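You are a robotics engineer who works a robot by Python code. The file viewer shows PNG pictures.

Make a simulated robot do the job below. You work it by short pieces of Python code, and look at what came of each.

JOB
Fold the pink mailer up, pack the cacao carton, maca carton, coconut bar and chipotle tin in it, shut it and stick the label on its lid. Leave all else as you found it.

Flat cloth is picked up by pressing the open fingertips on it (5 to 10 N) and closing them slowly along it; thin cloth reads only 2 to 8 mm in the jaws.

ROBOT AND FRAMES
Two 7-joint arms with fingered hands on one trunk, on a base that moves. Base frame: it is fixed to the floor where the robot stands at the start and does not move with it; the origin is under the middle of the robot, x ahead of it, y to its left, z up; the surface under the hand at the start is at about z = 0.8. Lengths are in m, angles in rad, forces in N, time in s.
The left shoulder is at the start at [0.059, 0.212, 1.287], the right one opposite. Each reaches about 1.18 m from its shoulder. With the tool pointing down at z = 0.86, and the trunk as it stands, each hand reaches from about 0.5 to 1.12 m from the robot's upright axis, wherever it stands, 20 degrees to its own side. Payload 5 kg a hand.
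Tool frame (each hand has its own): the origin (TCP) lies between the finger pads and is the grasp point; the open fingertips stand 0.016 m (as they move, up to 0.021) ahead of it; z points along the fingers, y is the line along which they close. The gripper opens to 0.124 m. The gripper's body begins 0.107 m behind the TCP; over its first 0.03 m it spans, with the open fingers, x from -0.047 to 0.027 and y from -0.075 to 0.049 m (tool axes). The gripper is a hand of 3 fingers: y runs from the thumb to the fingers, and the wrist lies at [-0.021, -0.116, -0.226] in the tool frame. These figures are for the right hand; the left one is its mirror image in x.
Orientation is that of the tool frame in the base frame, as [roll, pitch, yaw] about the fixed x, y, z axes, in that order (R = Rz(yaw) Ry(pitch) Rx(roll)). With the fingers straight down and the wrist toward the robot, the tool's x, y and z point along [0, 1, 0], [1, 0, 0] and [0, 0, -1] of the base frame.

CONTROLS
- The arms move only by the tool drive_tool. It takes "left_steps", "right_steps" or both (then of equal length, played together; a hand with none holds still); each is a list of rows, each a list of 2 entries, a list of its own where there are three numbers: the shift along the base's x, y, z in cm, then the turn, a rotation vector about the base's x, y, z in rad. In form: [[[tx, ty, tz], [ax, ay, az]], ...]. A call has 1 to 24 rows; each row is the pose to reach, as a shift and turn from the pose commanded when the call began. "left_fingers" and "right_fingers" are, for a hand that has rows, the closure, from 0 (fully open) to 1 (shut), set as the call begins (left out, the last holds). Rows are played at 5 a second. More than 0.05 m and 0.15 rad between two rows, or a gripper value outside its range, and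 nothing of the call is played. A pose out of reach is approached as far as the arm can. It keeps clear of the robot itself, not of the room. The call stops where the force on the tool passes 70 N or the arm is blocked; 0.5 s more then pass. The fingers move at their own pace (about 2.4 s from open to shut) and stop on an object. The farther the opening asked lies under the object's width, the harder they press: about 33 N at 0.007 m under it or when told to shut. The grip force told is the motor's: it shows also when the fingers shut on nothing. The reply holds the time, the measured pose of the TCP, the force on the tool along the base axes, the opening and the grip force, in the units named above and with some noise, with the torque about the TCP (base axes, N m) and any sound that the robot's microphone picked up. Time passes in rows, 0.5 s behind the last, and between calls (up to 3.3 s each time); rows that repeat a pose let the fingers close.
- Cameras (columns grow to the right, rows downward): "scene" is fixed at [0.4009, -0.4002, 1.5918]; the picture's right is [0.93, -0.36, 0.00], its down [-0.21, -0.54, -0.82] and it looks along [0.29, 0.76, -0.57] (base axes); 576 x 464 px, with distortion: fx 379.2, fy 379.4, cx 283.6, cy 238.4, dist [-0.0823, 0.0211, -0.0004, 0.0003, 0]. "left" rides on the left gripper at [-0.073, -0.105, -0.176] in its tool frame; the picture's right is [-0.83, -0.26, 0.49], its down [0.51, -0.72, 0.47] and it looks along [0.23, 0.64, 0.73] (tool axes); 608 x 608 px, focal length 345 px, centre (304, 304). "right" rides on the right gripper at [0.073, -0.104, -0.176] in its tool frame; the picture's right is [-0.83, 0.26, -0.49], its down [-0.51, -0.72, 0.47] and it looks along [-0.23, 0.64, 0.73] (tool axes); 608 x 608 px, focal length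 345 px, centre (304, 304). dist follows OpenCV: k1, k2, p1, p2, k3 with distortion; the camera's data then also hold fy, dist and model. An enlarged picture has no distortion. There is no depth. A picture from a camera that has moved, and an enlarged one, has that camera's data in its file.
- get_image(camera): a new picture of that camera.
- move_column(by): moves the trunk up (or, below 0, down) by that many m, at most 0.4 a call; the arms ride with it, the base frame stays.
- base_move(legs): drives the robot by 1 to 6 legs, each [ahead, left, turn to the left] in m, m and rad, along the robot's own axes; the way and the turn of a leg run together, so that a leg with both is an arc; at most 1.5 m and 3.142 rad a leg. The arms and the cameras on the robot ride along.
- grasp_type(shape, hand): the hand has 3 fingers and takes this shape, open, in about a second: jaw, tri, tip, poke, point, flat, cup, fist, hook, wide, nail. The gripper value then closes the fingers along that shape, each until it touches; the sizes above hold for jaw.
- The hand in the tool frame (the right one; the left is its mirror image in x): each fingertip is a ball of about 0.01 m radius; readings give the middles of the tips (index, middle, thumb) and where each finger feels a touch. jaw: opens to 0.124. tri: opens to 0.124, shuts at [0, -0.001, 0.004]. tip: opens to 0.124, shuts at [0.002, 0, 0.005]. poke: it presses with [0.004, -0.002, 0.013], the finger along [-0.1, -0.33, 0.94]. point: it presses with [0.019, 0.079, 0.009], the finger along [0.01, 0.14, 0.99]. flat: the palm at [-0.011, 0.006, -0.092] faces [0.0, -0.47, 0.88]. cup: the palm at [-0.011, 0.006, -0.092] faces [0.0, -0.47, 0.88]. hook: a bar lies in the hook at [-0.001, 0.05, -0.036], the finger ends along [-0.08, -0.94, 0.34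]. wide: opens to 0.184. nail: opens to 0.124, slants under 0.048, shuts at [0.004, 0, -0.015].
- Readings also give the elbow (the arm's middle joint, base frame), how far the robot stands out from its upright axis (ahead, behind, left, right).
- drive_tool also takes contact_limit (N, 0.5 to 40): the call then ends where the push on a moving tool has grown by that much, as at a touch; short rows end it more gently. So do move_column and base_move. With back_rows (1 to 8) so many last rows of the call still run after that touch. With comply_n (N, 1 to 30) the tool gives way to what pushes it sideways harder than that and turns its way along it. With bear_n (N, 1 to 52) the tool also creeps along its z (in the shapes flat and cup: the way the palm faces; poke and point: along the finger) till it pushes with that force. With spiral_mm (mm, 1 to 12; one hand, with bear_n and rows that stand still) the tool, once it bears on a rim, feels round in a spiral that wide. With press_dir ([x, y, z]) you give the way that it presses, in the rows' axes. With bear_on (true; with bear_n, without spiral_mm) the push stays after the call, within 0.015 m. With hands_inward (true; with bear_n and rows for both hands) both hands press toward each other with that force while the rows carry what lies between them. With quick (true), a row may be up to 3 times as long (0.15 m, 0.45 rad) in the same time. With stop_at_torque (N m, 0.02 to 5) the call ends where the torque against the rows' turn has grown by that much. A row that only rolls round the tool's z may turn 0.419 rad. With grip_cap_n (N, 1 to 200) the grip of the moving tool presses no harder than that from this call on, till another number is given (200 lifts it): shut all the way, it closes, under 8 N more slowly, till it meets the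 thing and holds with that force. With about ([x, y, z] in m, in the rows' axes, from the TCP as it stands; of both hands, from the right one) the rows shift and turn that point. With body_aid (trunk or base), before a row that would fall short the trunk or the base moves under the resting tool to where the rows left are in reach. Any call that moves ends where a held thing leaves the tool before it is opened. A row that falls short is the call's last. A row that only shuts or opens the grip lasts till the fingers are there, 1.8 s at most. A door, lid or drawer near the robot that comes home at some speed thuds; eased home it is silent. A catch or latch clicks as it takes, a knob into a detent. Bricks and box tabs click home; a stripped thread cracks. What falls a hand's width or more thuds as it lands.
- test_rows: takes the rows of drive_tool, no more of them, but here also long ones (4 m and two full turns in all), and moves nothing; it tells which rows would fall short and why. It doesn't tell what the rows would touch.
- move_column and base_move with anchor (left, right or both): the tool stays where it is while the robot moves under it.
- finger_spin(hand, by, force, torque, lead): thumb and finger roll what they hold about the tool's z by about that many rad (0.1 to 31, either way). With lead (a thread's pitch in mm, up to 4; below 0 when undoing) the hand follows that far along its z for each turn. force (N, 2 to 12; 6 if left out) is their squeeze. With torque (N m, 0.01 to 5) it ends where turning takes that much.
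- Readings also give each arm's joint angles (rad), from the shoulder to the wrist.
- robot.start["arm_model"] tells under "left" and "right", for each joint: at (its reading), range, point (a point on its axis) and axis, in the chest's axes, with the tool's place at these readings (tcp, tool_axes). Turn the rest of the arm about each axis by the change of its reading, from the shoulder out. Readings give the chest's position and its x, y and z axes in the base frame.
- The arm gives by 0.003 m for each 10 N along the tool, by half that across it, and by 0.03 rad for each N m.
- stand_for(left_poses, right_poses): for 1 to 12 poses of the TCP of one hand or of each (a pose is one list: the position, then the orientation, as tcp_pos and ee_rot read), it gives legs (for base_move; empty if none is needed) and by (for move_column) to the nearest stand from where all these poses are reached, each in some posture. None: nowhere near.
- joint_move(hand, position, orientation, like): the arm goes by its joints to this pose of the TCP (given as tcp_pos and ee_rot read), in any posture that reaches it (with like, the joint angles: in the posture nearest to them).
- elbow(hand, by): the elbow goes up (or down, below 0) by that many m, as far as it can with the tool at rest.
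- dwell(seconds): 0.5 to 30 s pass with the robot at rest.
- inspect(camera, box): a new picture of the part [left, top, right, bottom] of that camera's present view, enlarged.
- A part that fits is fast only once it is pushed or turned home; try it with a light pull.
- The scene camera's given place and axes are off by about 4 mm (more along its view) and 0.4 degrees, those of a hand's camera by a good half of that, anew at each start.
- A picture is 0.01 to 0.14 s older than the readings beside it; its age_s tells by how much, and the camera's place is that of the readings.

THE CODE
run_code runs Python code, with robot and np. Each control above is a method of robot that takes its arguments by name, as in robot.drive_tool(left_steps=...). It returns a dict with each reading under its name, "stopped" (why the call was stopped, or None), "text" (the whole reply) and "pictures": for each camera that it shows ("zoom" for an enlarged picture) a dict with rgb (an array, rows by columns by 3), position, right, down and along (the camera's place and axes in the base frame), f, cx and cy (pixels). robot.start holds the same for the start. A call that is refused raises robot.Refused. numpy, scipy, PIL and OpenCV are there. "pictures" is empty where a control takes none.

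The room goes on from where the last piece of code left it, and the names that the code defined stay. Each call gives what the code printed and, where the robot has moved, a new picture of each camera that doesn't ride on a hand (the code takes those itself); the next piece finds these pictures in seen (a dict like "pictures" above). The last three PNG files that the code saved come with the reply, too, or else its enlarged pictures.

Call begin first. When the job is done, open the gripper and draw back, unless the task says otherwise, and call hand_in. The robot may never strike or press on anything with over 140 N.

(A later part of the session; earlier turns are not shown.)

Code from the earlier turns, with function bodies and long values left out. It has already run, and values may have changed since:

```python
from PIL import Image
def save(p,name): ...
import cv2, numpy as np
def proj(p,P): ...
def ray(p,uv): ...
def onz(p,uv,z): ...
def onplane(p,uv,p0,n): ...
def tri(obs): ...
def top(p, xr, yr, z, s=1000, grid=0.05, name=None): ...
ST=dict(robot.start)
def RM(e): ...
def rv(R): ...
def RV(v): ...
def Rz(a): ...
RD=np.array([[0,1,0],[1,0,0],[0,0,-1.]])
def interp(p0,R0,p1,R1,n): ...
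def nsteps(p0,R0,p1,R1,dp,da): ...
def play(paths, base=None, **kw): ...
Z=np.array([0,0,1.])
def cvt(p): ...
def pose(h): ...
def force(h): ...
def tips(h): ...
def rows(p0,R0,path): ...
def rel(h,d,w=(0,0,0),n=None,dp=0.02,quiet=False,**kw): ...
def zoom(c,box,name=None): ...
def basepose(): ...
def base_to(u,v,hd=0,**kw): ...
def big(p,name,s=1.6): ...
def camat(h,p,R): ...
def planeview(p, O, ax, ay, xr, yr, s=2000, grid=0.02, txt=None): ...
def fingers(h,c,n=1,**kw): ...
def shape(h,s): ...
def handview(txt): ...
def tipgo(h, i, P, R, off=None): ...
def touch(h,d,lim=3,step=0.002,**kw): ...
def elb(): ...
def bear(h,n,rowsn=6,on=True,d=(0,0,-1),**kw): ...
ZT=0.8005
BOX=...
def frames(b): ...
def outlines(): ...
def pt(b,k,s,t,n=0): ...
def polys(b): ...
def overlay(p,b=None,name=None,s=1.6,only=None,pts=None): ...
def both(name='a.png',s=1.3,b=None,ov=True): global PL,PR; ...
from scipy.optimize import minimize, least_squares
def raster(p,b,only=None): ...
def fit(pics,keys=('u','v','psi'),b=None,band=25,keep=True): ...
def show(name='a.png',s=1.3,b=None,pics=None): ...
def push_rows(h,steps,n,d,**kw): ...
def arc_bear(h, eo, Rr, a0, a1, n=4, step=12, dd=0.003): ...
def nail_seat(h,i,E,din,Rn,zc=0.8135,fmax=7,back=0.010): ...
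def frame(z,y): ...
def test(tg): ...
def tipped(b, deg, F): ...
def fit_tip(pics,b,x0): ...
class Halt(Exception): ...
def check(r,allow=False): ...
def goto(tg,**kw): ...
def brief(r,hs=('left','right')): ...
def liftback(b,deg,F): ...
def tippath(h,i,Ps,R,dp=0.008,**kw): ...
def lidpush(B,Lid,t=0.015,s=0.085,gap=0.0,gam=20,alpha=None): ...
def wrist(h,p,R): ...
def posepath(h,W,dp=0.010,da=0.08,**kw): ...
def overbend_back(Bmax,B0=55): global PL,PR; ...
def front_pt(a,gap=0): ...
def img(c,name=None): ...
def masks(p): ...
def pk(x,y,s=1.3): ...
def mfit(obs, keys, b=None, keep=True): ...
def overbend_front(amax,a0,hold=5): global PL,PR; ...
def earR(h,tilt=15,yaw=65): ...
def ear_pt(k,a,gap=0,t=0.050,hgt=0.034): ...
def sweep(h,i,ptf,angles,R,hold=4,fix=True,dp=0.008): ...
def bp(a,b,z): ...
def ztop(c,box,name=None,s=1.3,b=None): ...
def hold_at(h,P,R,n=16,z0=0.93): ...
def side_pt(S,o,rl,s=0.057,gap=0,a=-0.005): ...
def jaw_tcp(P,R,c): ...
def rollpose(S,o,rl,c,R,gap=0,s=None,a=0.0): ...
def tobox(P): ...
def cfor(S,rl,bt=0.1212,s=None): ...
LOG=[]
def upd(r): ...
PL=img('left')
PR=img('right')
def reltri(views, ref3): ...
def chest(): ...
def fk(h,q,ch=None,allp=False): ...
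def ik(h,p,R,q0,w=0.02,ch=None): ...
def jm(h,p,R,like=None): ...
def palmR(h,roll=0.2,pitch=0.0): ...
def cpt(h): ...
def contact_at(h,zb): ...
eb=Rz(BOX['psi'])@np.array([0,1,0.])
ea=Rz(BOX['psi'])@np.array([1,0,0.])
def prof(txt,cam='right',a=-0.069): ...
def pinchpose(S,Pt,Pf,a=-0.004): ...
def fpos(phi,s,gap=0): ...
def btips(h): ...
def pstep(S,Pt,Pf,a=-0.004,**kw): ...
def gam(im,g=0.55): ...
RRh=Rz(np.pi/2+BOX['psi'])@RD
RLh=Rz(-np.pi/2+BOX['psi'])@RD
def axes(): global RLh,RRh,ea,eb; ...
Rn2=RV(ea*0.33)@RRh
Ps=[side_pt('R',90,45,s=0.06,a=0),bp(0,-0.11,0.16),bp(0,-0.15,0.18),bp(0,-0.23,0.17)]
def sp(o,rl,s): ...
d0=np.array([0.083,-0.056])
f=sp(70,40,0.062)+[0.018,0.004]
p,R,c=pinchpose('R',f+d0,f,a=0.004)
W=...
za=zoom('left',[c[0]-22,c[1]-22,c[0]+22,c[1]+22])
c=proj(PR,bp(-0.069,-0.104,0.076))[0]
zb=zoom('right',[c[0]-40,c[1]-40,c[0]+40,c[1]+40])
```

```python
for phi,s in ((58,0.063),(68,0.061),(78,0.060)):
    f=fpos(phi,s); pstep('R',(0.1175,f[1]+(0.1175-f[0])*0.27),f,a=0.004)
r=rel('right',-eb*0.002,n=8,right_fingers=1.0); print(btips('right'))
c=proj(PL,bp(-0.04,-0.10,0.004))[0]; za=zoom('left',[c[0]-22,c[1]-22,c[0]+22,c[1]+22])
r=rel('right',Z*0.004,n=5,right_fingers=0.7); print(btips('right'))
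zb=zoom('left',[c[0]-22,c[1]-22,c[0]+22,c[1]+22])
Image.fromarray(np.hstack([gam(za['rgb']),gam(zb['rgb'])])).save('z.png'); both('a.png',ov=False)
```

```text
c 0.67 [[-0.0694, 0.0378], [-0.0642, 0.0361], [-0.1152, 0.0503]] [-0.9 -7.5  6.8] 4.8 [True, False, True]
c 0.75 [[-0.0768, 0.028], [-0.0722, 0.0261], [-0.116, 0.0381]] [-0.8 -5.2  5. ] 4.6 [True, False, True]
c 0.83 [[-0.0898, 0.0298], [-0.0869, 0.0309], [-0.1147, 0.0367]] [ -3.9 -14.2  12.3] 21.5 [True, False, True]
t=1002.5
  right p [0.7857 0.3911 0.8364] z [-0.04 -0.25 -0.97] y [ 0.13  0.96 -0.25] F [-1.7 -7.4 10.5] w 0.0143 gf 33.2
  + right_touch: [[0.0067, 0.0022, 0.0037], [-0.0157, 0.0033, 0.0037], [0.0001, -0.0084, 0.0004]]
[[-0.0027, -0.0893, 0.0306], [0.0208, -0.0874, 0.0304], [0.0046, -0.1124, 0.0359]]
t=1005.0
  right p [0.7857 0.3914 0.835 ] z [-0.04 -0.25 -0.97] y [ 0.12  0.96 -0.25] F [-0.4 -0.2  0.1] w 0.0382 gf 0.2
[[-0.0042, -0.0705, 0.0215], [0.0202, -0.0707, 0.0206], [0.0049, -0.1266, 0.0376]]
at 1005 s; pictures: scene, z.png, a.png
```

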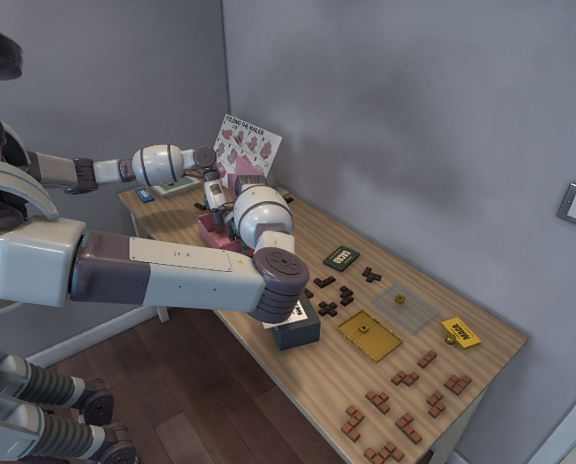

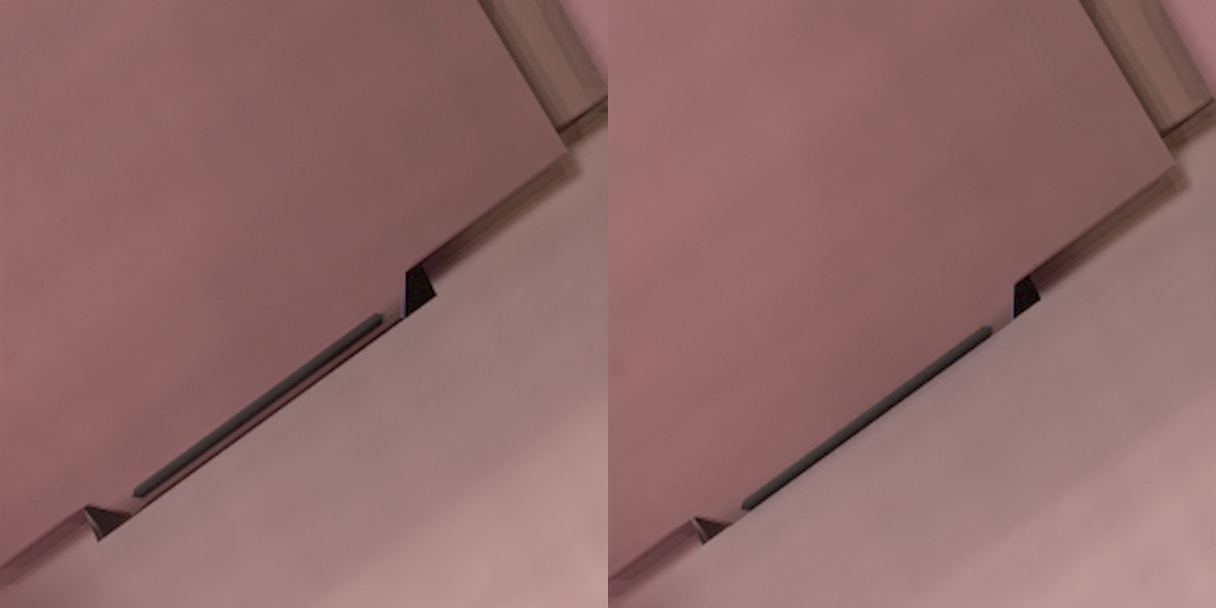

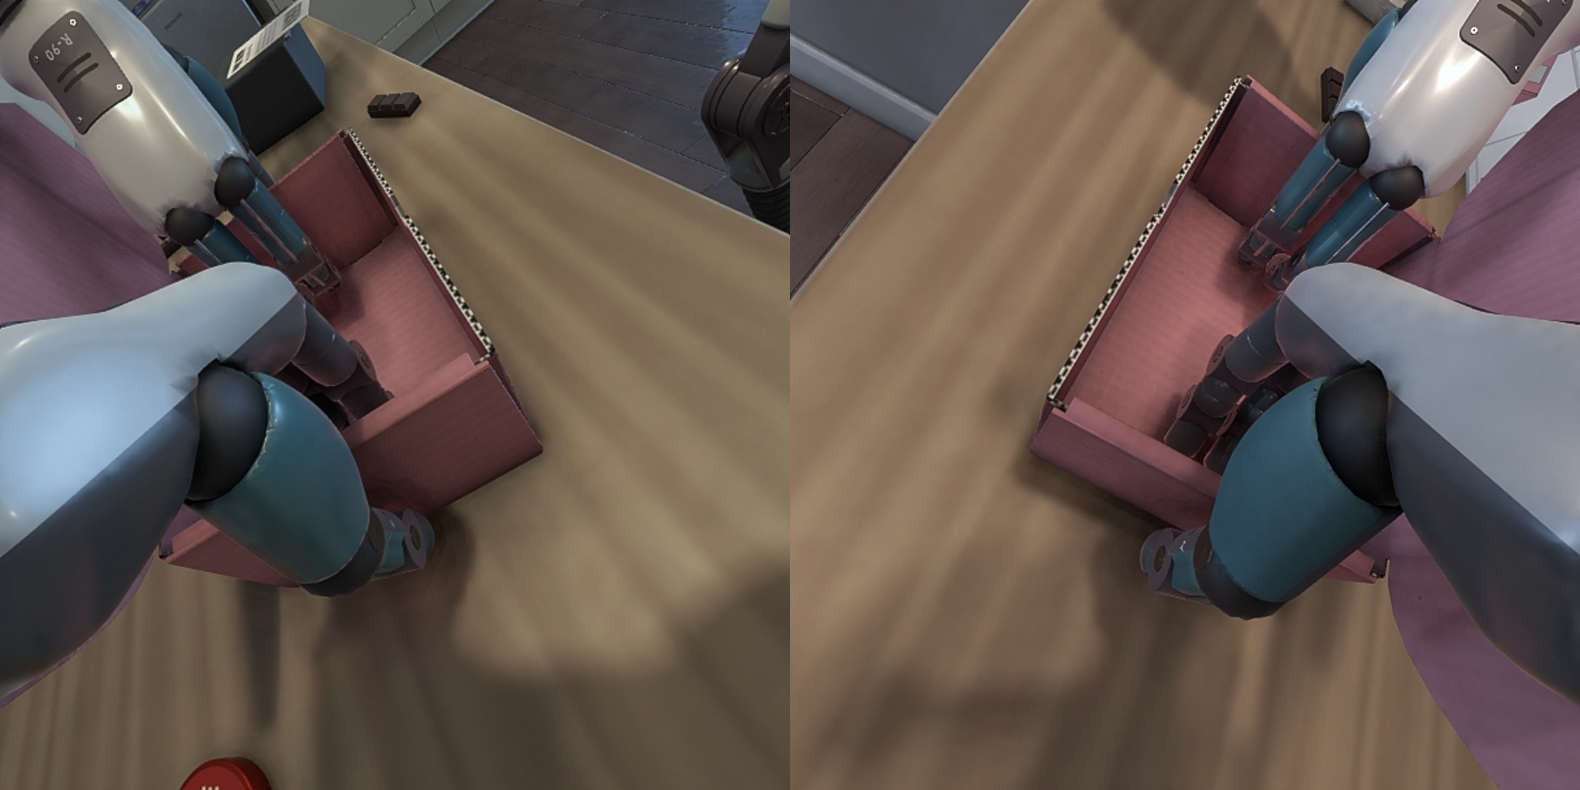

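```python
def scan(r):
    for ln in r.get('text','').split('\n'):
        if any(w in ln.lower() for w in ('sound','click','heard','thud','crack','microphone')): print('>>>',ln); LOG.append(ln)
    return r
class RW:
    def __init__(s,r): s._r=r
    def __getattr__(s,k):
        v=getattr(s._r,k)
        if k in ('get_image','inspect','test_rows'): return lambda **kw: scan(v(**kw))
        return v
if not isinstance(robot,RW): robot=RW(robot)
r=upd(robot.dwell(seconds=0.5)); print(LOG)
def tabview(cam,P,a,sg):
    c=proj(P,bp(a,sg*0.10,0.002))[0]; zz=zoom(cam,[c[0]-24,c[1]-24,c[0]+24,c[1]+24])
    return gam(planeview(zz,bp(a,sg*0.0995,0),-ea*sg*-1,-Z,(-0.022,0.022),(-0.012,0.008),s=16000,grid=0.002 if False else None))
a=tabview('left',PL,-0.038,-1); b=tabview('right',PR,-0.038,1)
print(tobox(PL['position']),tobox(PR['position']))
Image.fromarray(np.hstack([a,b])).save('z.png')
```

```text
['heard: click, click']
[-0.0757  0.1996  0.1978] [-0.0675 -0.1534  0.2301]
at 1006 s; pictures: scene, z.png
```

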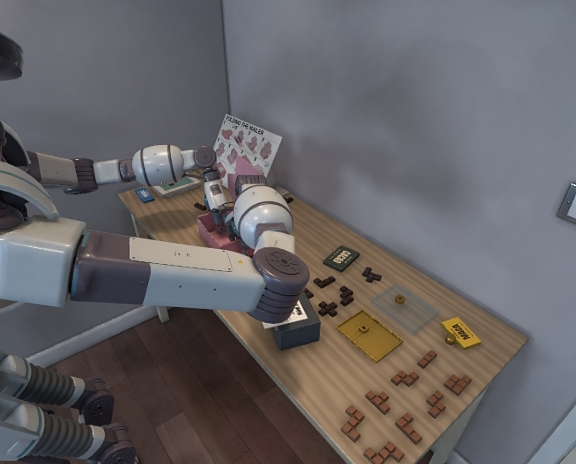

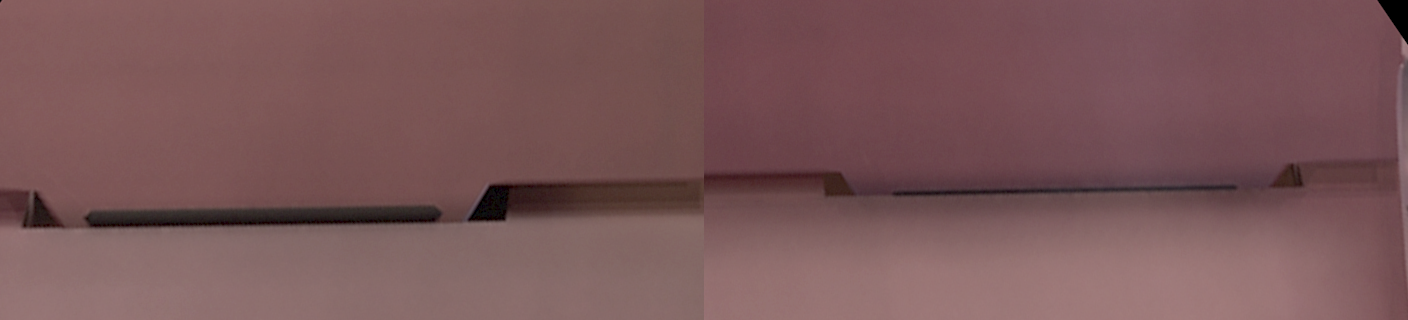

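```python
goto({'right':(bp(0.0,-0.104,0.04),RRh)},quiet=True)
goto({'right':(bp(0.0,-0.104,0.115),RRh)},quiet=True)
fingers('right',0.3,n=5)
off=(np.array(ST['right_fingertips'][0])+np.array(ST['right_fingertips'][1]))/2
goto({'right':(tipgo('right',0,bp(0.0,-0.1015,0.100),RRh,off),RRh)},quiet=True); print(btips('right'))
r=touch('right',[0,0,-0.014],lim=3); print(btips('right'))
ims=[]
for N in (10,18):
    r=bear('right',N,rowsn=10,on=False); print(btips('right')); ims.append(tabview('left',PL,-0.038,-1))
Image.fromarray(np.hstack(ims)).save('z.png'); both('a.png',ov=False)
```

```text
[[-0.014, -0.1049, 0.0983], [0.0113, -0.1051, 0.0992], [-0.0058, -0.2119, 0.0993]]
t=1012.6 STOPPED: stopped in row 6 (right hand): the force on the tool changed by as much as 
  right p [0.7688 0.3336 0.8967] z [ 0.  0. -1.] y [0.14 0.99 0.  ] F [ 0.7 -0.   0.6] w 0.0859 gf 0.0
  + right_touch: [[0.0135, 0.0575, 0.0144], [-0.0099, 0.0534, 0.0158], None]
[[-0.0124, -0.1027, 0.0902], [0.011, -0.1041, 0.0894], [-0.0054, -0.2119, 0.0911]]
t=1015.1
  right p [0.7674 0.3336 0.8948] z [ 0.01  0.02 -1.  ] y [0.14 0.99 0.02] F [-1.7 -1.4 10. ] w 0.0854 gf 0.0
  + right_mean force: [0.36, -1.38, 8.65]
  + right_touch: [[0.009, 0.0564, 0.0158], [-0.0104, 0.0524, 0.0142], None]
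[[-0.0139, -0.1028, 0.0892], [0.0103, -0.1039, 0.0885], [-0.0068, -0.212, 0.0883]]
>>> heard: click, click
t=1017.6
  right p [0.7682 0.3329 0.8941] z [ 0.01  0.03 -1.  ] y [0.14 0.99 0.03] F [-2.  -4.5 18.4] w 0.0854 gf 0.0
  + right_mean force: [-0.26, -4.04, 16.68]
  + right_touch: [[0.0108, 0.0583, 0.0157], [-0.0107, 0.0519, 0.0157], None]
  + heard: click, click
[[-0.0127, -0.1033, 0.0891], [0.0115, -0.1044, 0.0885], [-0.0061, -0.2125, 0.0869]]
at 1018 s; pictures: scene, z.png, a.png
```

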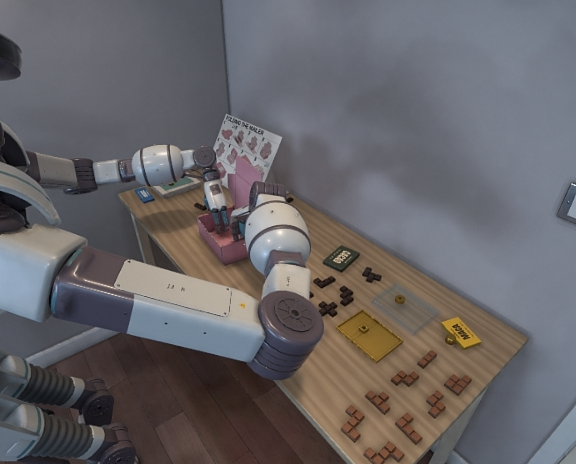

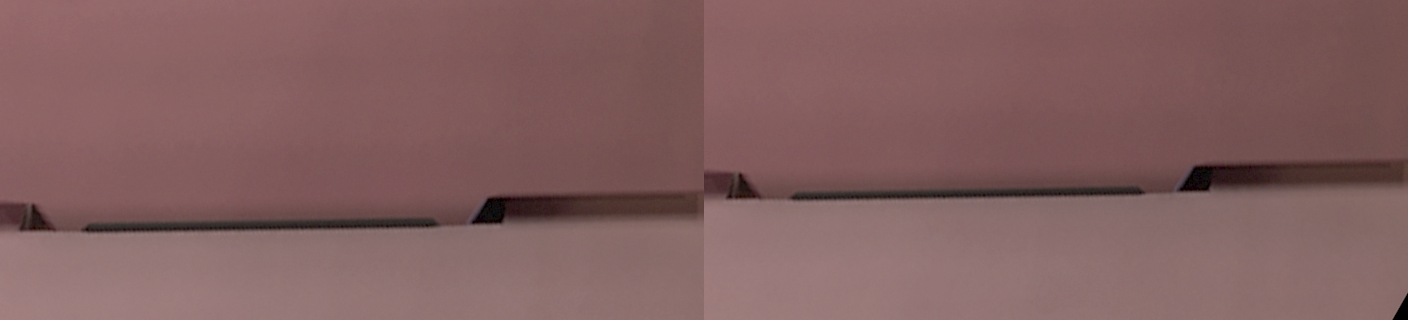

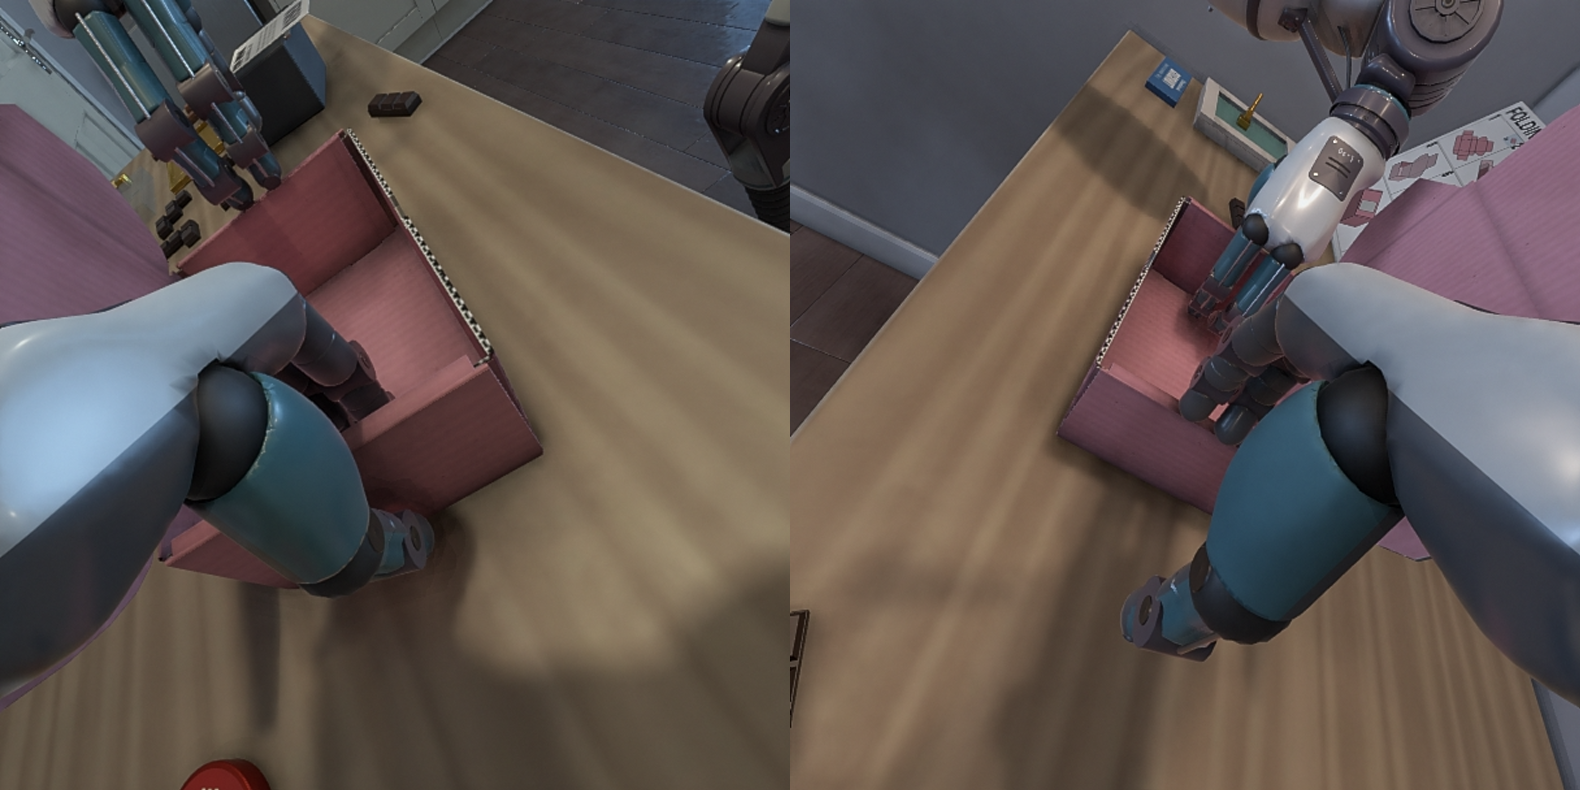

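```python
p,R=pose('right'); goto({'right':(p+[0,0,0.06],R)},quiet=True)
p,R=pose('left'); goto({'left':(p+[0,-0.002,0.012],R)},quiet=True); goto({'left':(bp(-0.003,0.1045,0.05),RLh)},quiet=True); goto({'left':(bp(-0.003,0.1045,0.16),RLh)},quiet=True)
BOX.update(SR=90,SR1=90,SR2=90)
goto({'right':([0.80,0.20,1.0],Rz(0.8)@RD),'left':([0.80,0.70,1.0],Rz(-0.8)@RD)},quiet=True); print(ST['right_joint angles'],ST['left_joint angles']); elb()
goto({'right':([0.95,0.10,1.0],RD),'left':([0.86,0.82,0.98],Rz(-0.3)@RD)}); print(ST['right_joint angles'],ST['left_joint angles']); elb()
both('a.png',ov=False); fit([PL,PR],('u','v','psi')); axes()
```

```text
[1.531, 0.92, -1.148, 2.007, 1.211, -1.1, 0.241] [1.086, 1.155, -0.572, 1.822, 1.517, -1.187, -0.361]
elbows [0.335 0.964 1.14 ] [ 0.474 -0.25   1.161]
t=1027.3
  right p [0.9503 0.1017 0.9984] z [-0.  0. -1.] y [ 1.  0. -0.] F [ 1.2 -0.6 -0.7] w 0.0863 gf 0.1
  left p [0.8591 0.8208 0.9818] z [ 0.  0. -1.] y [ 0.96 -0.29  0.  ] F [0.1 0.2 1. ] w 0.0265 gf 0.1
[1.585, 0.815, -1.148, 1.714, 0.85, -1.297, 0.855] [1.082, 1.18, -0.572, 1.658, 1.283, -1.086, -0.009]
elbows [0.325 0.964 1.143] [ 0.513 -0.218  1.162]
fit {'u': 0.7972, 'v': 0.4847, 'psi': -0.069}
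at 1027 s; pictures: scene, a.png
```

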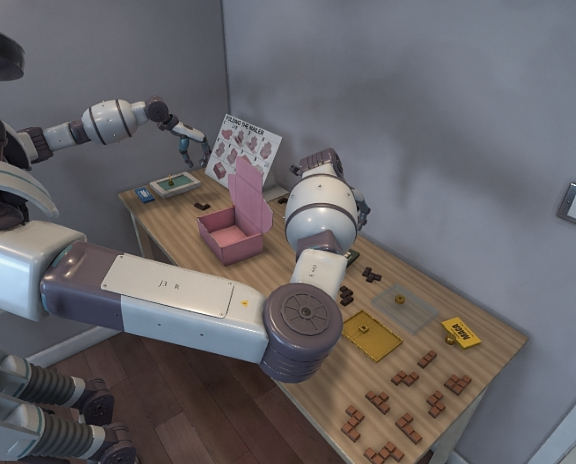

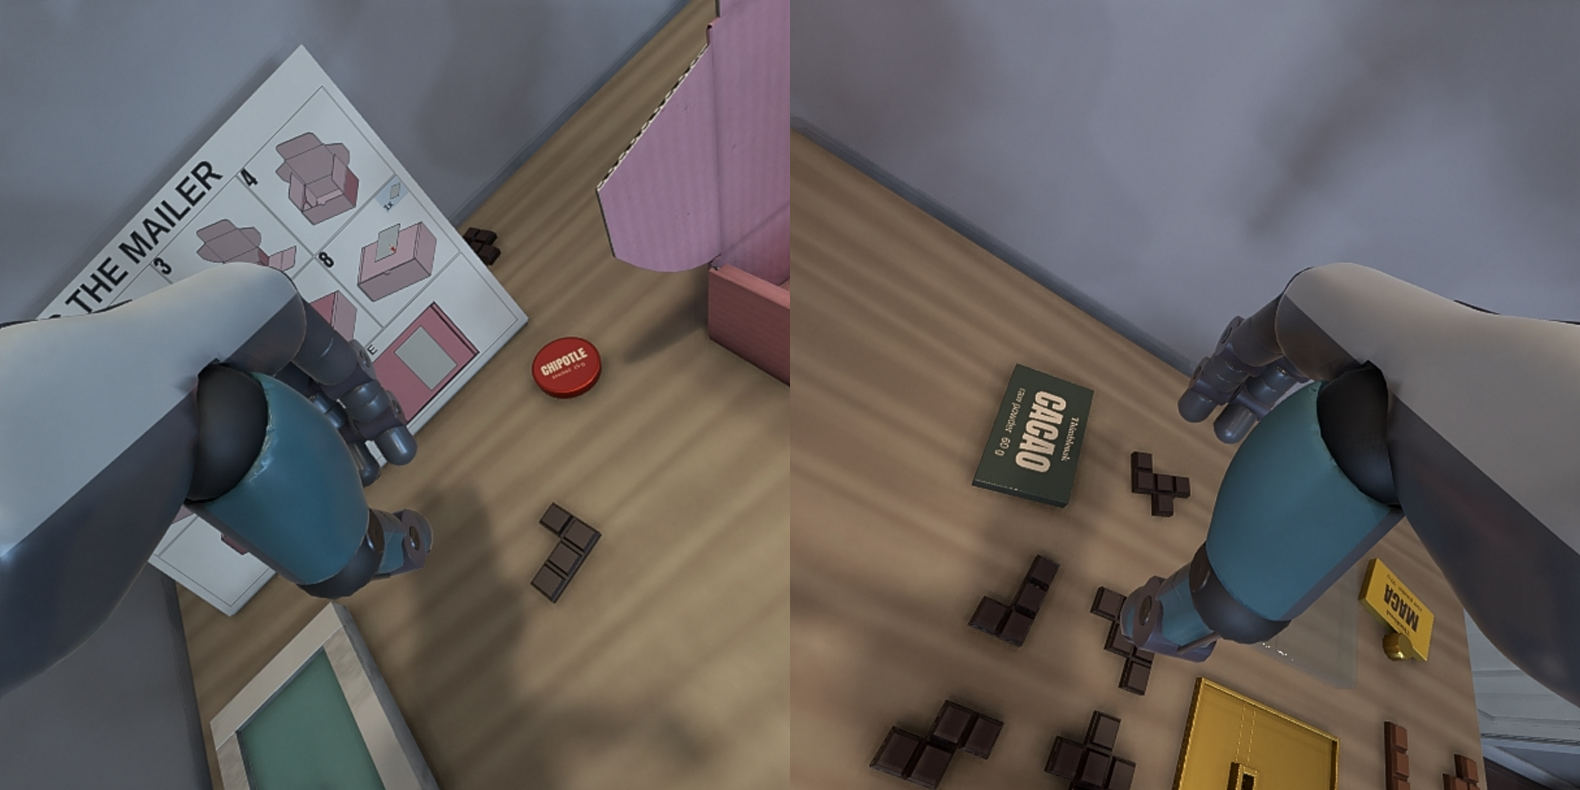

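```python
c1=zoom('right',[120,270,250,400]); t1=zoom('left',[395,243,475,323]); m1=zoom('right',[420,420,520,520])
goto({'right':([1.0,0.05,0.95],Rz(0.5)@RD),'left':([0.93,0.80,0.92],Rz(-0.6)@RD)},quiet=True); elb()
both('a.png',ov=False)
def zat(cam,P,X,hw):
    c=proj(P,X)[0]; c=np.clip(c,hw,608-hw); return zoom(cam,[c[0]-hw,c[1]-hw,c[0]+hw,c[1]+hw])
c2=zat('right',PR,np.array([1.04,0.165,0.81]),85); t2=zat('left',PL,np.array([0.925,0.755,0.81]),55)
Image.fromarray(np.vstack([np.hstack([c1['rgb'],c2['rgb']]),np.hstack([t1['rgb'],t2['rgb']])])).save('z.png')
```

```text
elbows [0.409 0.908 1.101] [ 0.51  -0.216  1.153]
at 1029 s; pictures: scene, a.png, z.png
```

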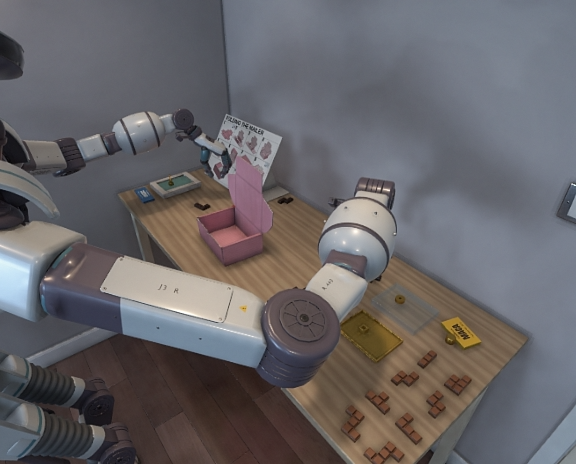

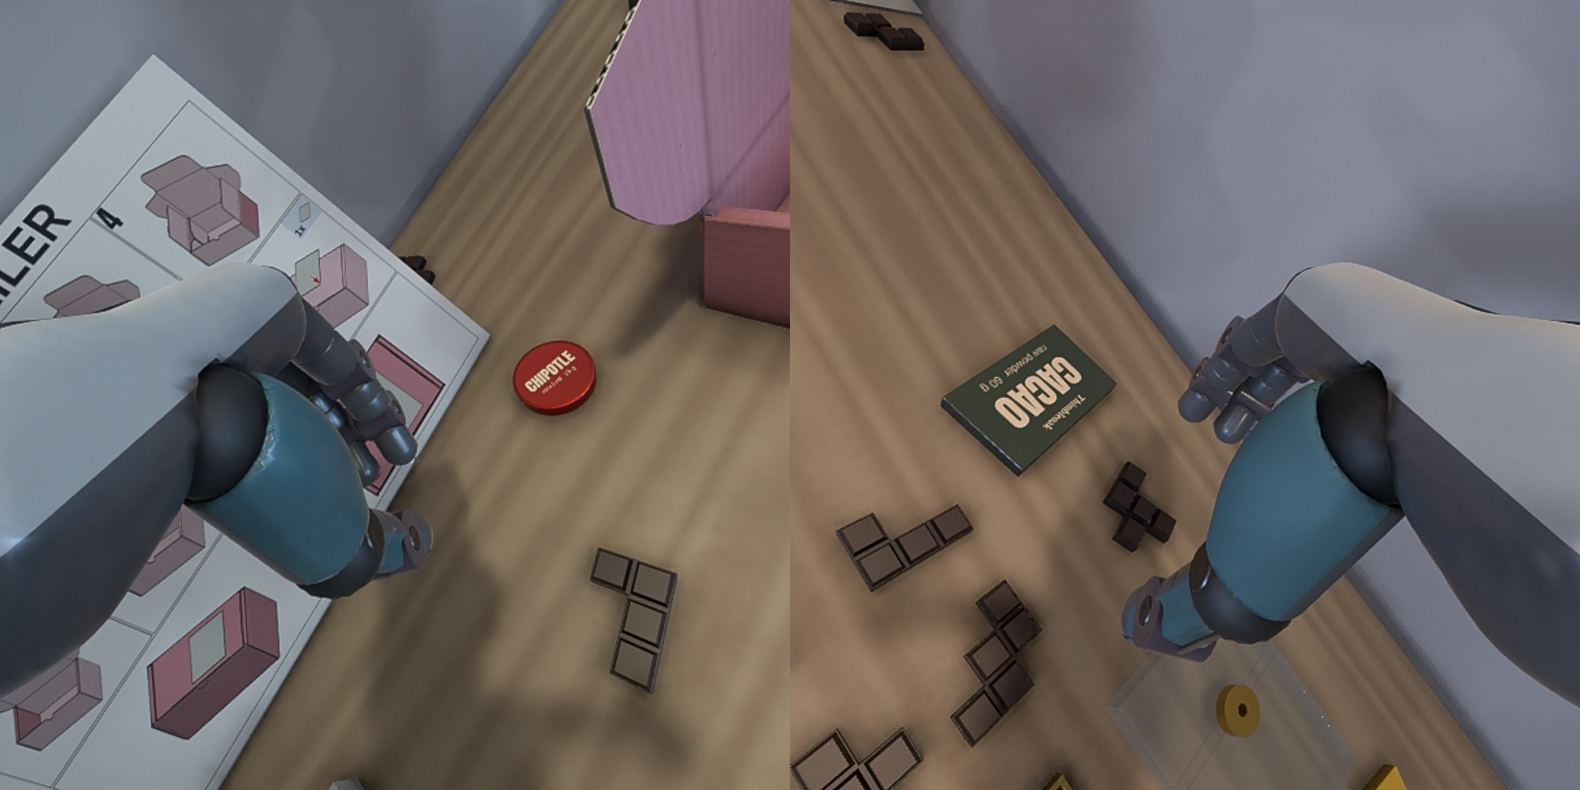

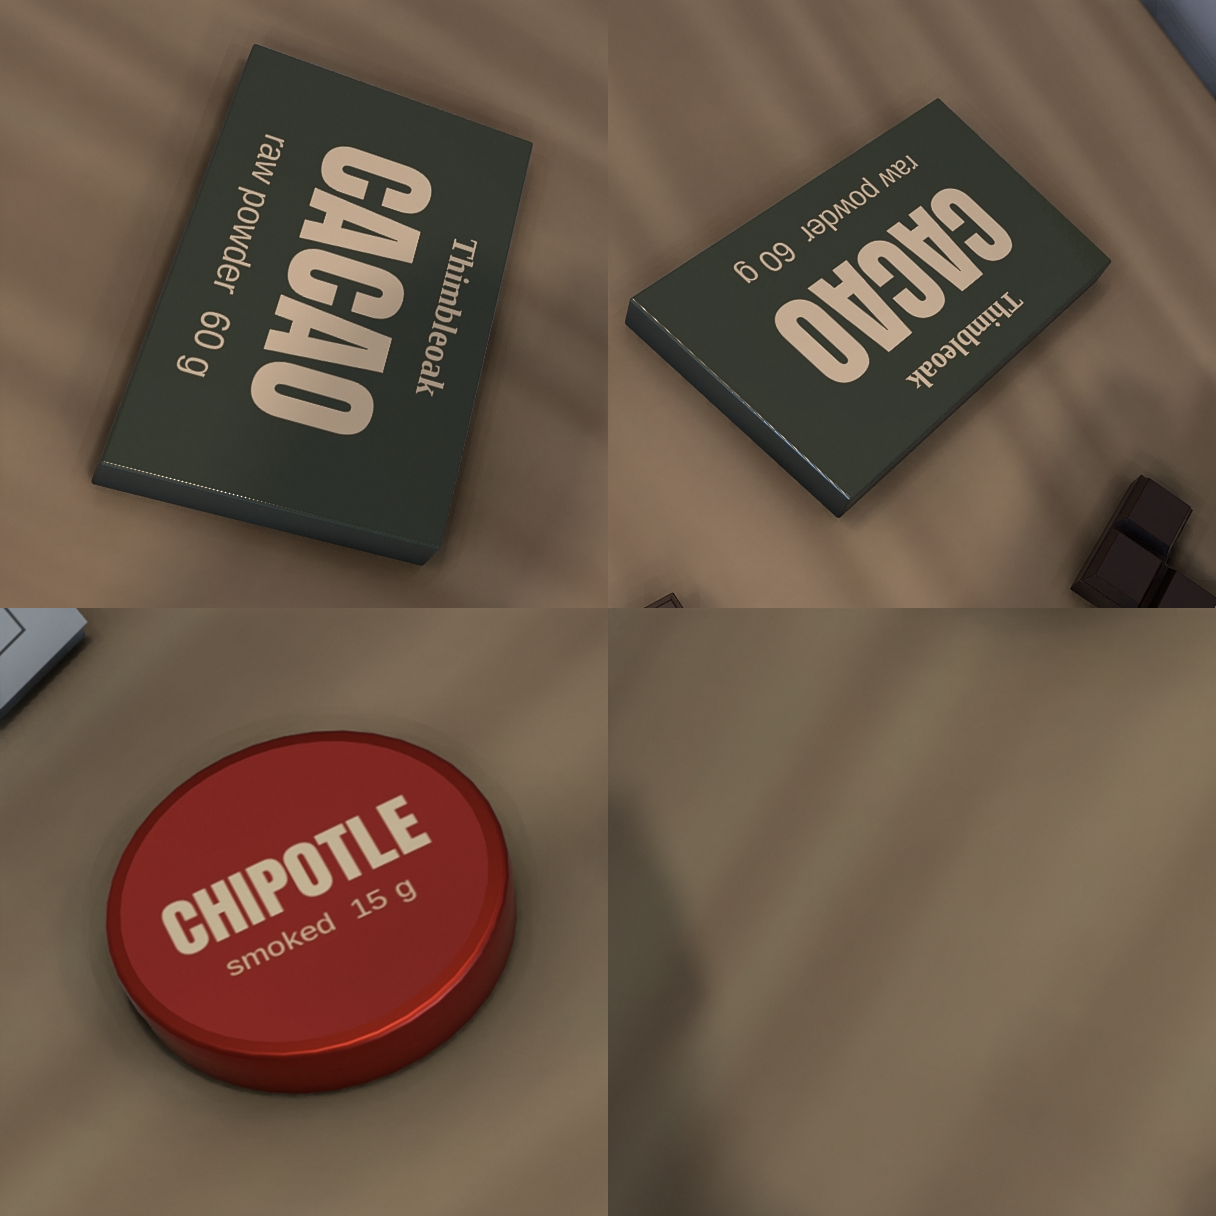

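```python
def cbox(x):
    u,v,yaw,L,W,H=x; R=Rz(yaw)
    return {(i,j,k):np.array([u,v,ZT])+R@np.array([i*L/2,j*W/2,k*H]) for i in (-1,1) for j in (-1,1) for k in (0,1)}
def fitcarton(obs,x0):
    def res(x):
        C=cbox(x); return np.concatenate([(proj(p,C[k])[0]-np.array(uv))*345/p['f'] for k,p,uv in obs])
    o=least_squares(res,x0); print(np.round(o.x,4),np.round(o.fun,1)); return o.x
obs=[((1,1,1),c1,(254,44)),((1,-1,1),c1,(533,143)),((-1,-1,1),c1,(440,549)),((-1,1,1),c1,(102,461)),((-1,1,0),c1,(92,482)),((-1,-1,0),c1,(423,565)),
     ((1,1,1),c2,(938-608,98)),((1,-1,1),c2,(1111-608,261)),((-1,-1,1),c2,(851-608,501)),((-1,1,1),c2,(630-608,297)),((-1,1,0),c2,(625-608,322)),((-1,-1,0),c2,(839-608,518))]
CAC=fitcarton(obs,[1.04,0.165,0.1,0.11,0.07,0.02])
X,e=tri([(t1,(304,283)),(PL,(553/1.3,372/1.3))]); print(X,e)
print([onz(t1,uv,0.8155).round(4) for uv in [(107,310),(510,250),(330,123),(280,445)]])
print(onz(PL,(490/1.3,335/1.3),0.803),onz(PL,(225/1.3,785/1.3),0.803))
print(tips('left'))
```

```text
[1.0395 0.1732 0.2241 0.114  0.0749 0.0137] [-0.1 -0.   0.1  0.1  0.1 -0.1 -0.4  0.3 -0.2  0.2  0.   0.1  0.1 -0.1  0.2  0.1 -0.  -0.4  0.3  0.2  0.2  0.1 -0.  -0. ]
[0.945  0.6684 0.8096] [7.597750951330524, 1.1990647249751913]
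[array([0.9606, 0.6913, 0.8155]), array([0.9212, 0.651 , 0.8155]), array([0.9571, 0.6485, 0.8155]), array([0.9241, 0.6926, 0.8155])]
[1.0156 0.6488 0.803 ] [1.0045 1.0296 0.803 ]
[[0.945  0.7798 0.9146]
 [0.9576 0.8002 0.9141]
 [0.9129 0.8127 0.9167]]
at 1029 s; pictures: none, as the robot has not moved
```

```python
goto({'right':([0.96,-0.16,0.98],Rz(-0.2)@RD),'left':([0.80,0.80,1.0],Rz(0.2)@RD)},quiet=True); elb(); print(ST['right_joint angles'],ST['left_joint angles'])
both('a.png',ov=False)
m2=zat('right',PR,np.array([1.06,-0.26,0.81]),75)
bz=zat('left',PL,np.array([0.68,1.04,0.81]),75)
Image.fromarray(np.hstack([m1['rgb'],m2['rgb'],bz['rgb']])).save('z.png')
```

```text
elbows [0.281 0.985 1.177] [ 0.418 -0.3    1.184]
[1.513, 1.075, -1.077, 1.522, 0.972, -1.108, 0.677] [0.995, 1.3, -0.567, 1.965, 0.934, -1.208, 0.782]
at 1032 s; pictures: scene, a.png, z.png
```

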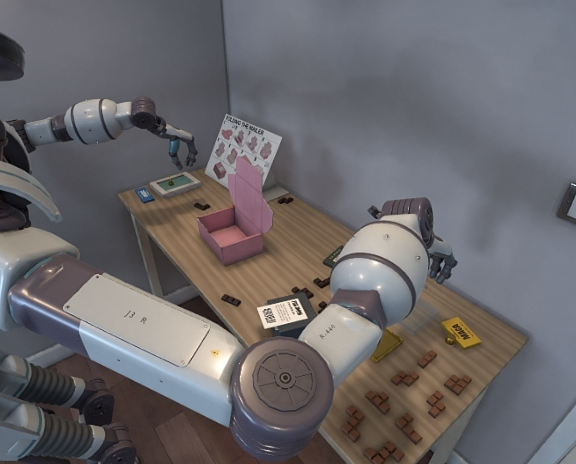

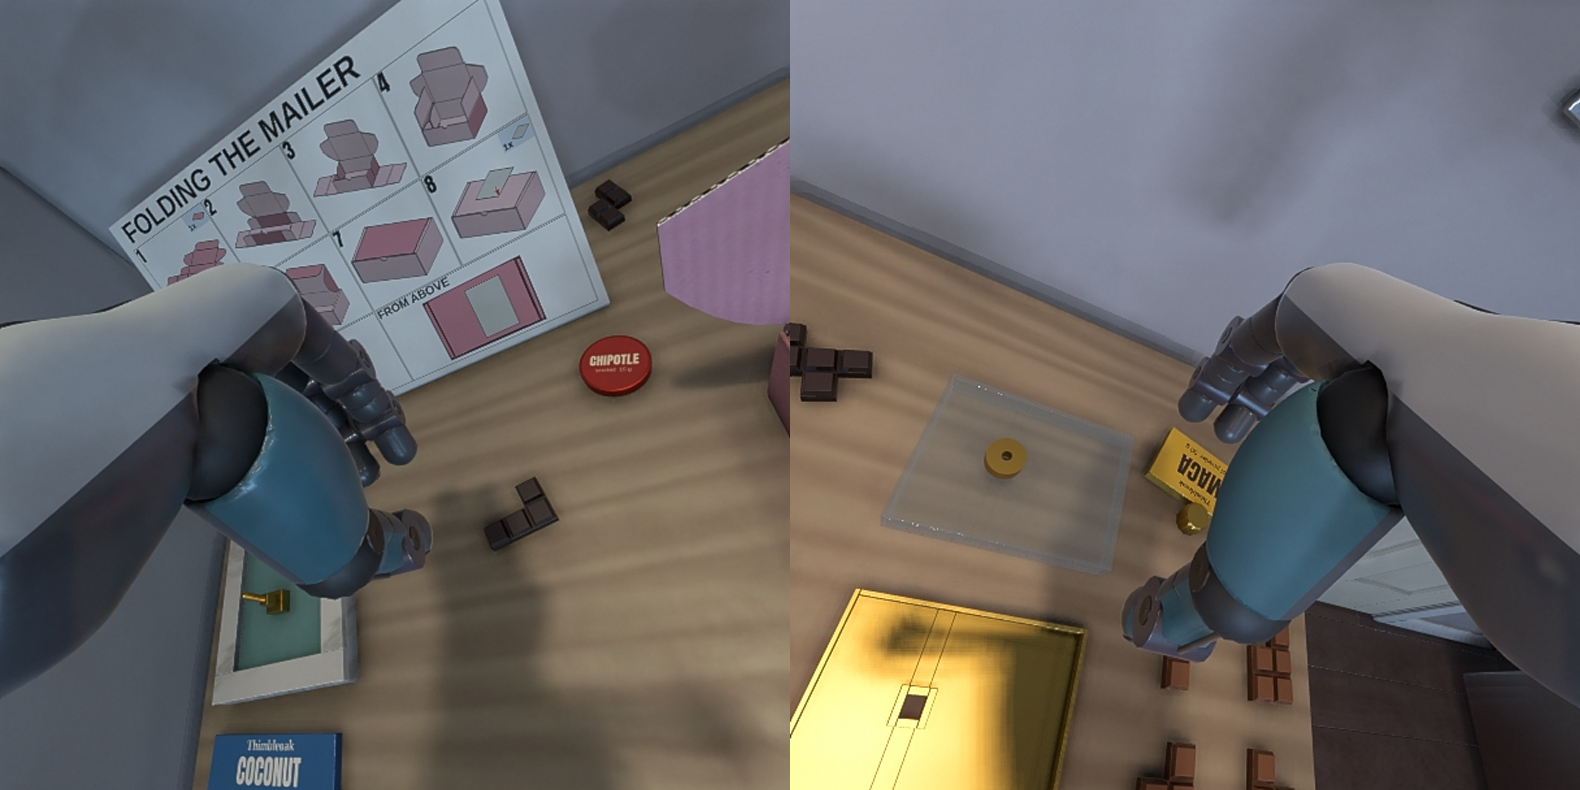

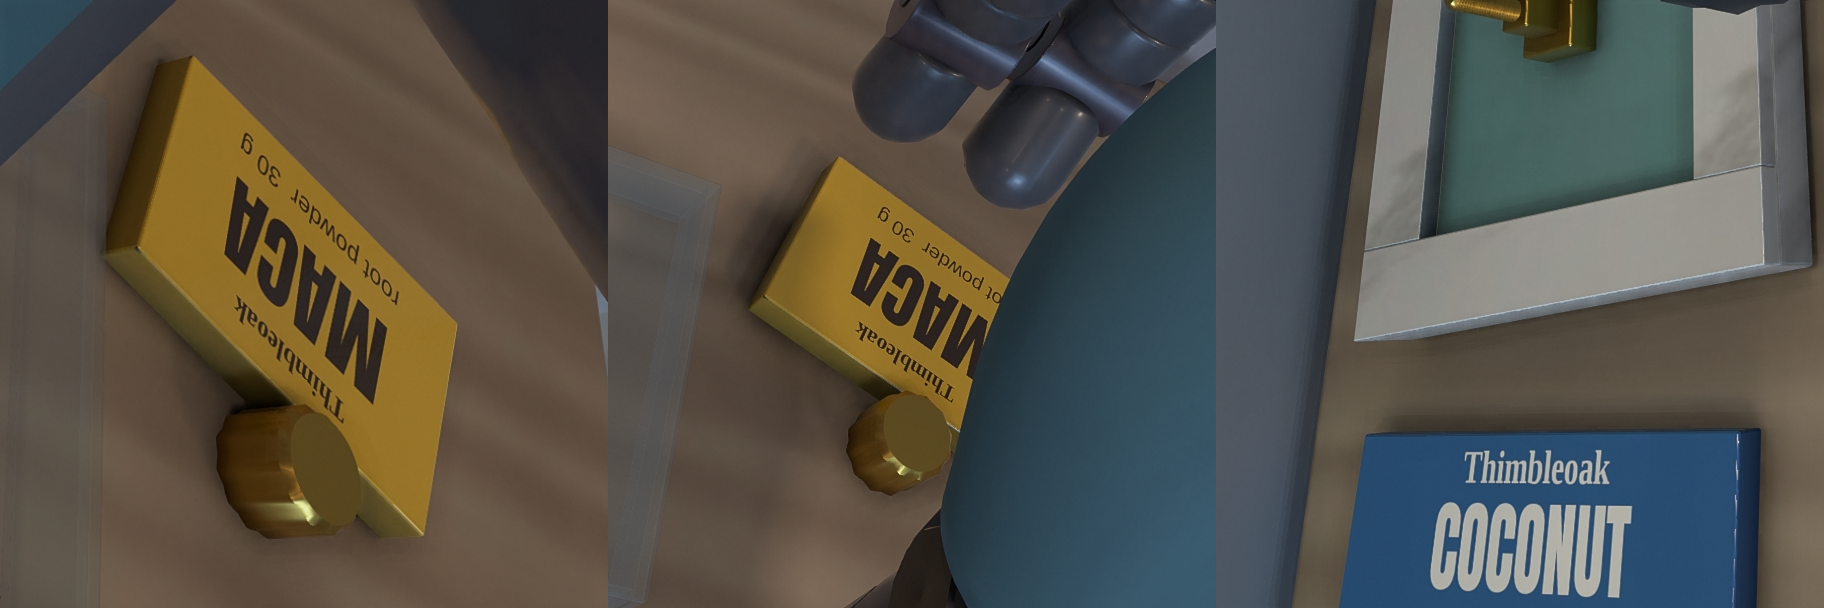

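```python
obs=[((1,-1,1),m1,(192,56)),((-1,-1,1),m1,(458,323)),((-1,1,1),m1,(424,537)),((1,1,1),m1,(139,245)),((1,-1,0),m1,(160,62)),((1,1,0),m1,(106,257)),
     ((1,-1,1),m2,(839-608,156)),((1,1,1),m2,(765-608,296)),((1,1,0),m2,(750-608,308))]
MAC=fitcarton(obs,[1.06,-0.26,1.6,0.1,0.055,0.014])
KN,e=tri([(m1,(325,465)),(m2,(915-608,428))]); print('knob top',KN,e)
print('lid corner',onz(m2,(720-608,185),0.805), onz(PR,((1112-790)/1.3,572/1.3),0.801))
b1=bz
goto({'left':([0.72,0.84,0.99],Rz(0.3)@RD)},quiet=True); elb()
PL=img('left'); b2=zat('left',PL,np.array([0.68,1.04,0.81]),95)
Image.fromarray(np.hstack([PL['rgb'],b2['rgb']])).save('z.png')
top(PR,(0.85,1.2),(-0.40,-0.05),0.803,s=2000,grid=0.02,name='a.png');
```

```text
[ 1.0593 -0.2654  1.2501  0.0958  0.0576  0.0104] [-0.  -0.1  0.   0.   0.1 -0.1 -0.4  0.5 -0.2  0.2 -0.7 -0.5  0.3 -0.   0.3  0.   0.3  0.1]
knob top [ 1.0164 -0.2576  0.8209] [0.7106462810798343, 0.40239921867317346]
lid corner [ 1.0808 -0.1931  0.805 ] [ 0.9584 -0.1947  0.801 ]
elbows [0.206 1.008 1.287] [ 0.418 -0.3    1.184]
at 1033 s; pictures: scene, z.png, a.png
```

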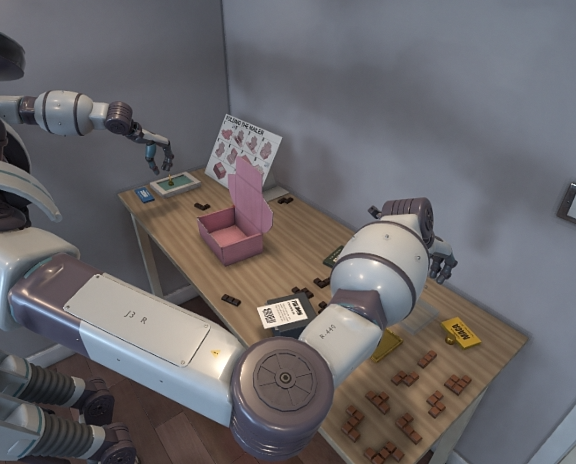

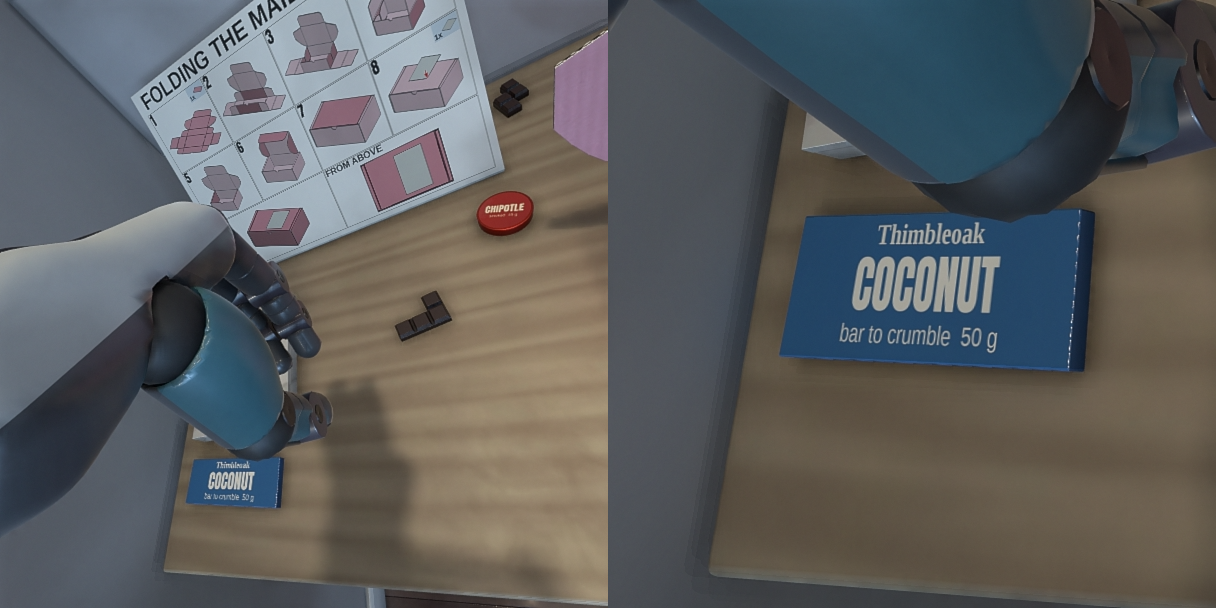

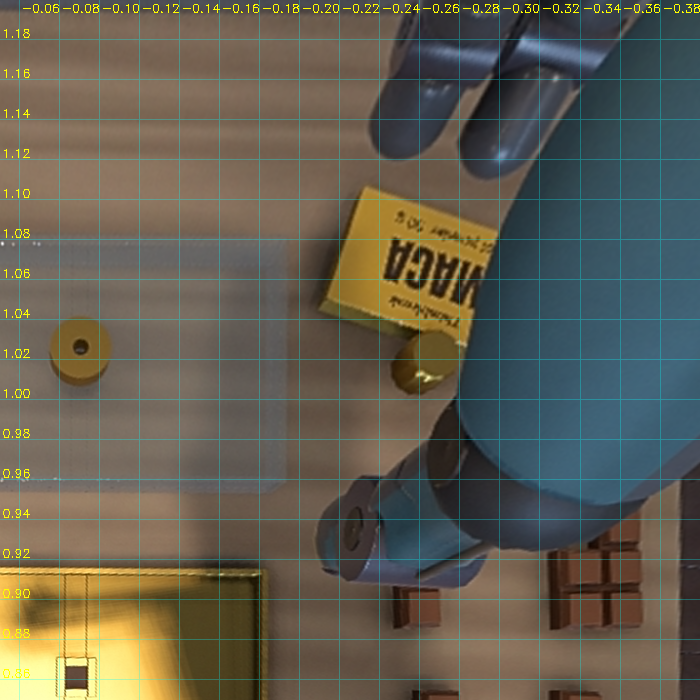

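```python
obs=[((1,-1,1),b2,(806-608,216)),((-1,-1,1),b2,(1080-608,209)),((-1,1,1),b2,(1069-608,371)),((1,1,1),b2,(780-608,356)),((-1,-1,0),b2,(1095-608,211)),((-1,1,0),b2,(1084-608,371)),
     ((1,-1,1),b1,(1367-1216,434)),((-1,-1,1),b1,(1738-1216,431)),((-1,-1,0),b1,(1760-1216,429))]
BAR=fitcarton(obs,[0.68,1.04,1.6,0.1,0.045,0.012])
print('tray near corners',onz(b1,(1355-1216,340),0.818),onz(b1,(1765-1216,265),0.818),onz(b1,(1812-1216,265),0.8005))
print('table corner',onz(b2,(712-608,572),0.8005),onz(b2,(790-608,100),0.8005))
X,e=tri([(t1,(305,284)),(PL,(505,209))]); print('tin',X,e)
print(basepose(),ST['stands out'])
```

```text
[0.6868 1.037  1.5078 0.1331 0.0499 0.0095] [-0.3 -0.2 -0.4 -0.6 -0.8 -0.3 -0.6  0.2 -0.7 -0.1 -0.6 -0.   0.9  0.5  1.2  0.3  1.1  0.1]
tray near corners [0.7394 1.1043 0.818 ] [0.7421 0.9557 0.818 ] [0.742  0.9525 0.8005]
table corner [0.5986 1.1317 0.8005] [0.7675 1.1313 0.8005]
tin [0.9434 0.6686 0.8116] [9.620842445670307, 1.407204349623494]
(np.float64(0.11808295661203946), np.float64(0.3157736932642731), np.float64(0.005294027160963943)) [0.924, 0.26, 0.77, 0.703]
at 1033 s; pictures: none, as the robot has not moved
```

```python
Rc=Rz(CAC[2])@RD
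goto({'right':([CAC[0],CAC[1],0.90],Rc)},dp=0.03,quiet=True); print(ST['right_joint angles']); elb()
shape('right','wide'); r=fingers('right',0.27,n=4,grip_cap_n=14); print(r['right_grip_width'],ST['right_fingertips'])
goto({'right':([CAC[0],CAC[1],0.845],Rc)},dp=0.015)
PR=img('right'); C=cbox(CAC)
def relo(h,x): return (np.array([Rz(-x[2])@(t-np.array([x[0],x[1],ZT])) for t in tips(h)])).round(4).tolist()
print(relo('right',CAC))
overlay(PR,only=['none'],pts=np.array(list(C.values())+list(tips('right'))),name='a.png');
```

```text
[1.553, 0.583, -1.201, 1.34, 0.876, -1.044, 0.541]
elbows [0.206 1.008 1.287] [ 0.566 -0.128  1.125]
0.1343 [[0.0084, 0.0764, 0.0009], [-0.0152, 0.0768, 0.0015], [0.0007, -0.0771, 0.0009]]
t=1040.8
  right p [1.0379 0.173  0.8429] z [-0.  0. -1.] y [0.98 0.22 0.  ] F [ 0.1 -0.  -0.4] w 0.1344 gf 0.0
[[0.0749, 0.0083, 0.0416], [0.0752, -0.0153, 0.0409], [-0.0786, 0.0011, 0.0415]]
at 1041 s; pictures: scene, a.png
```

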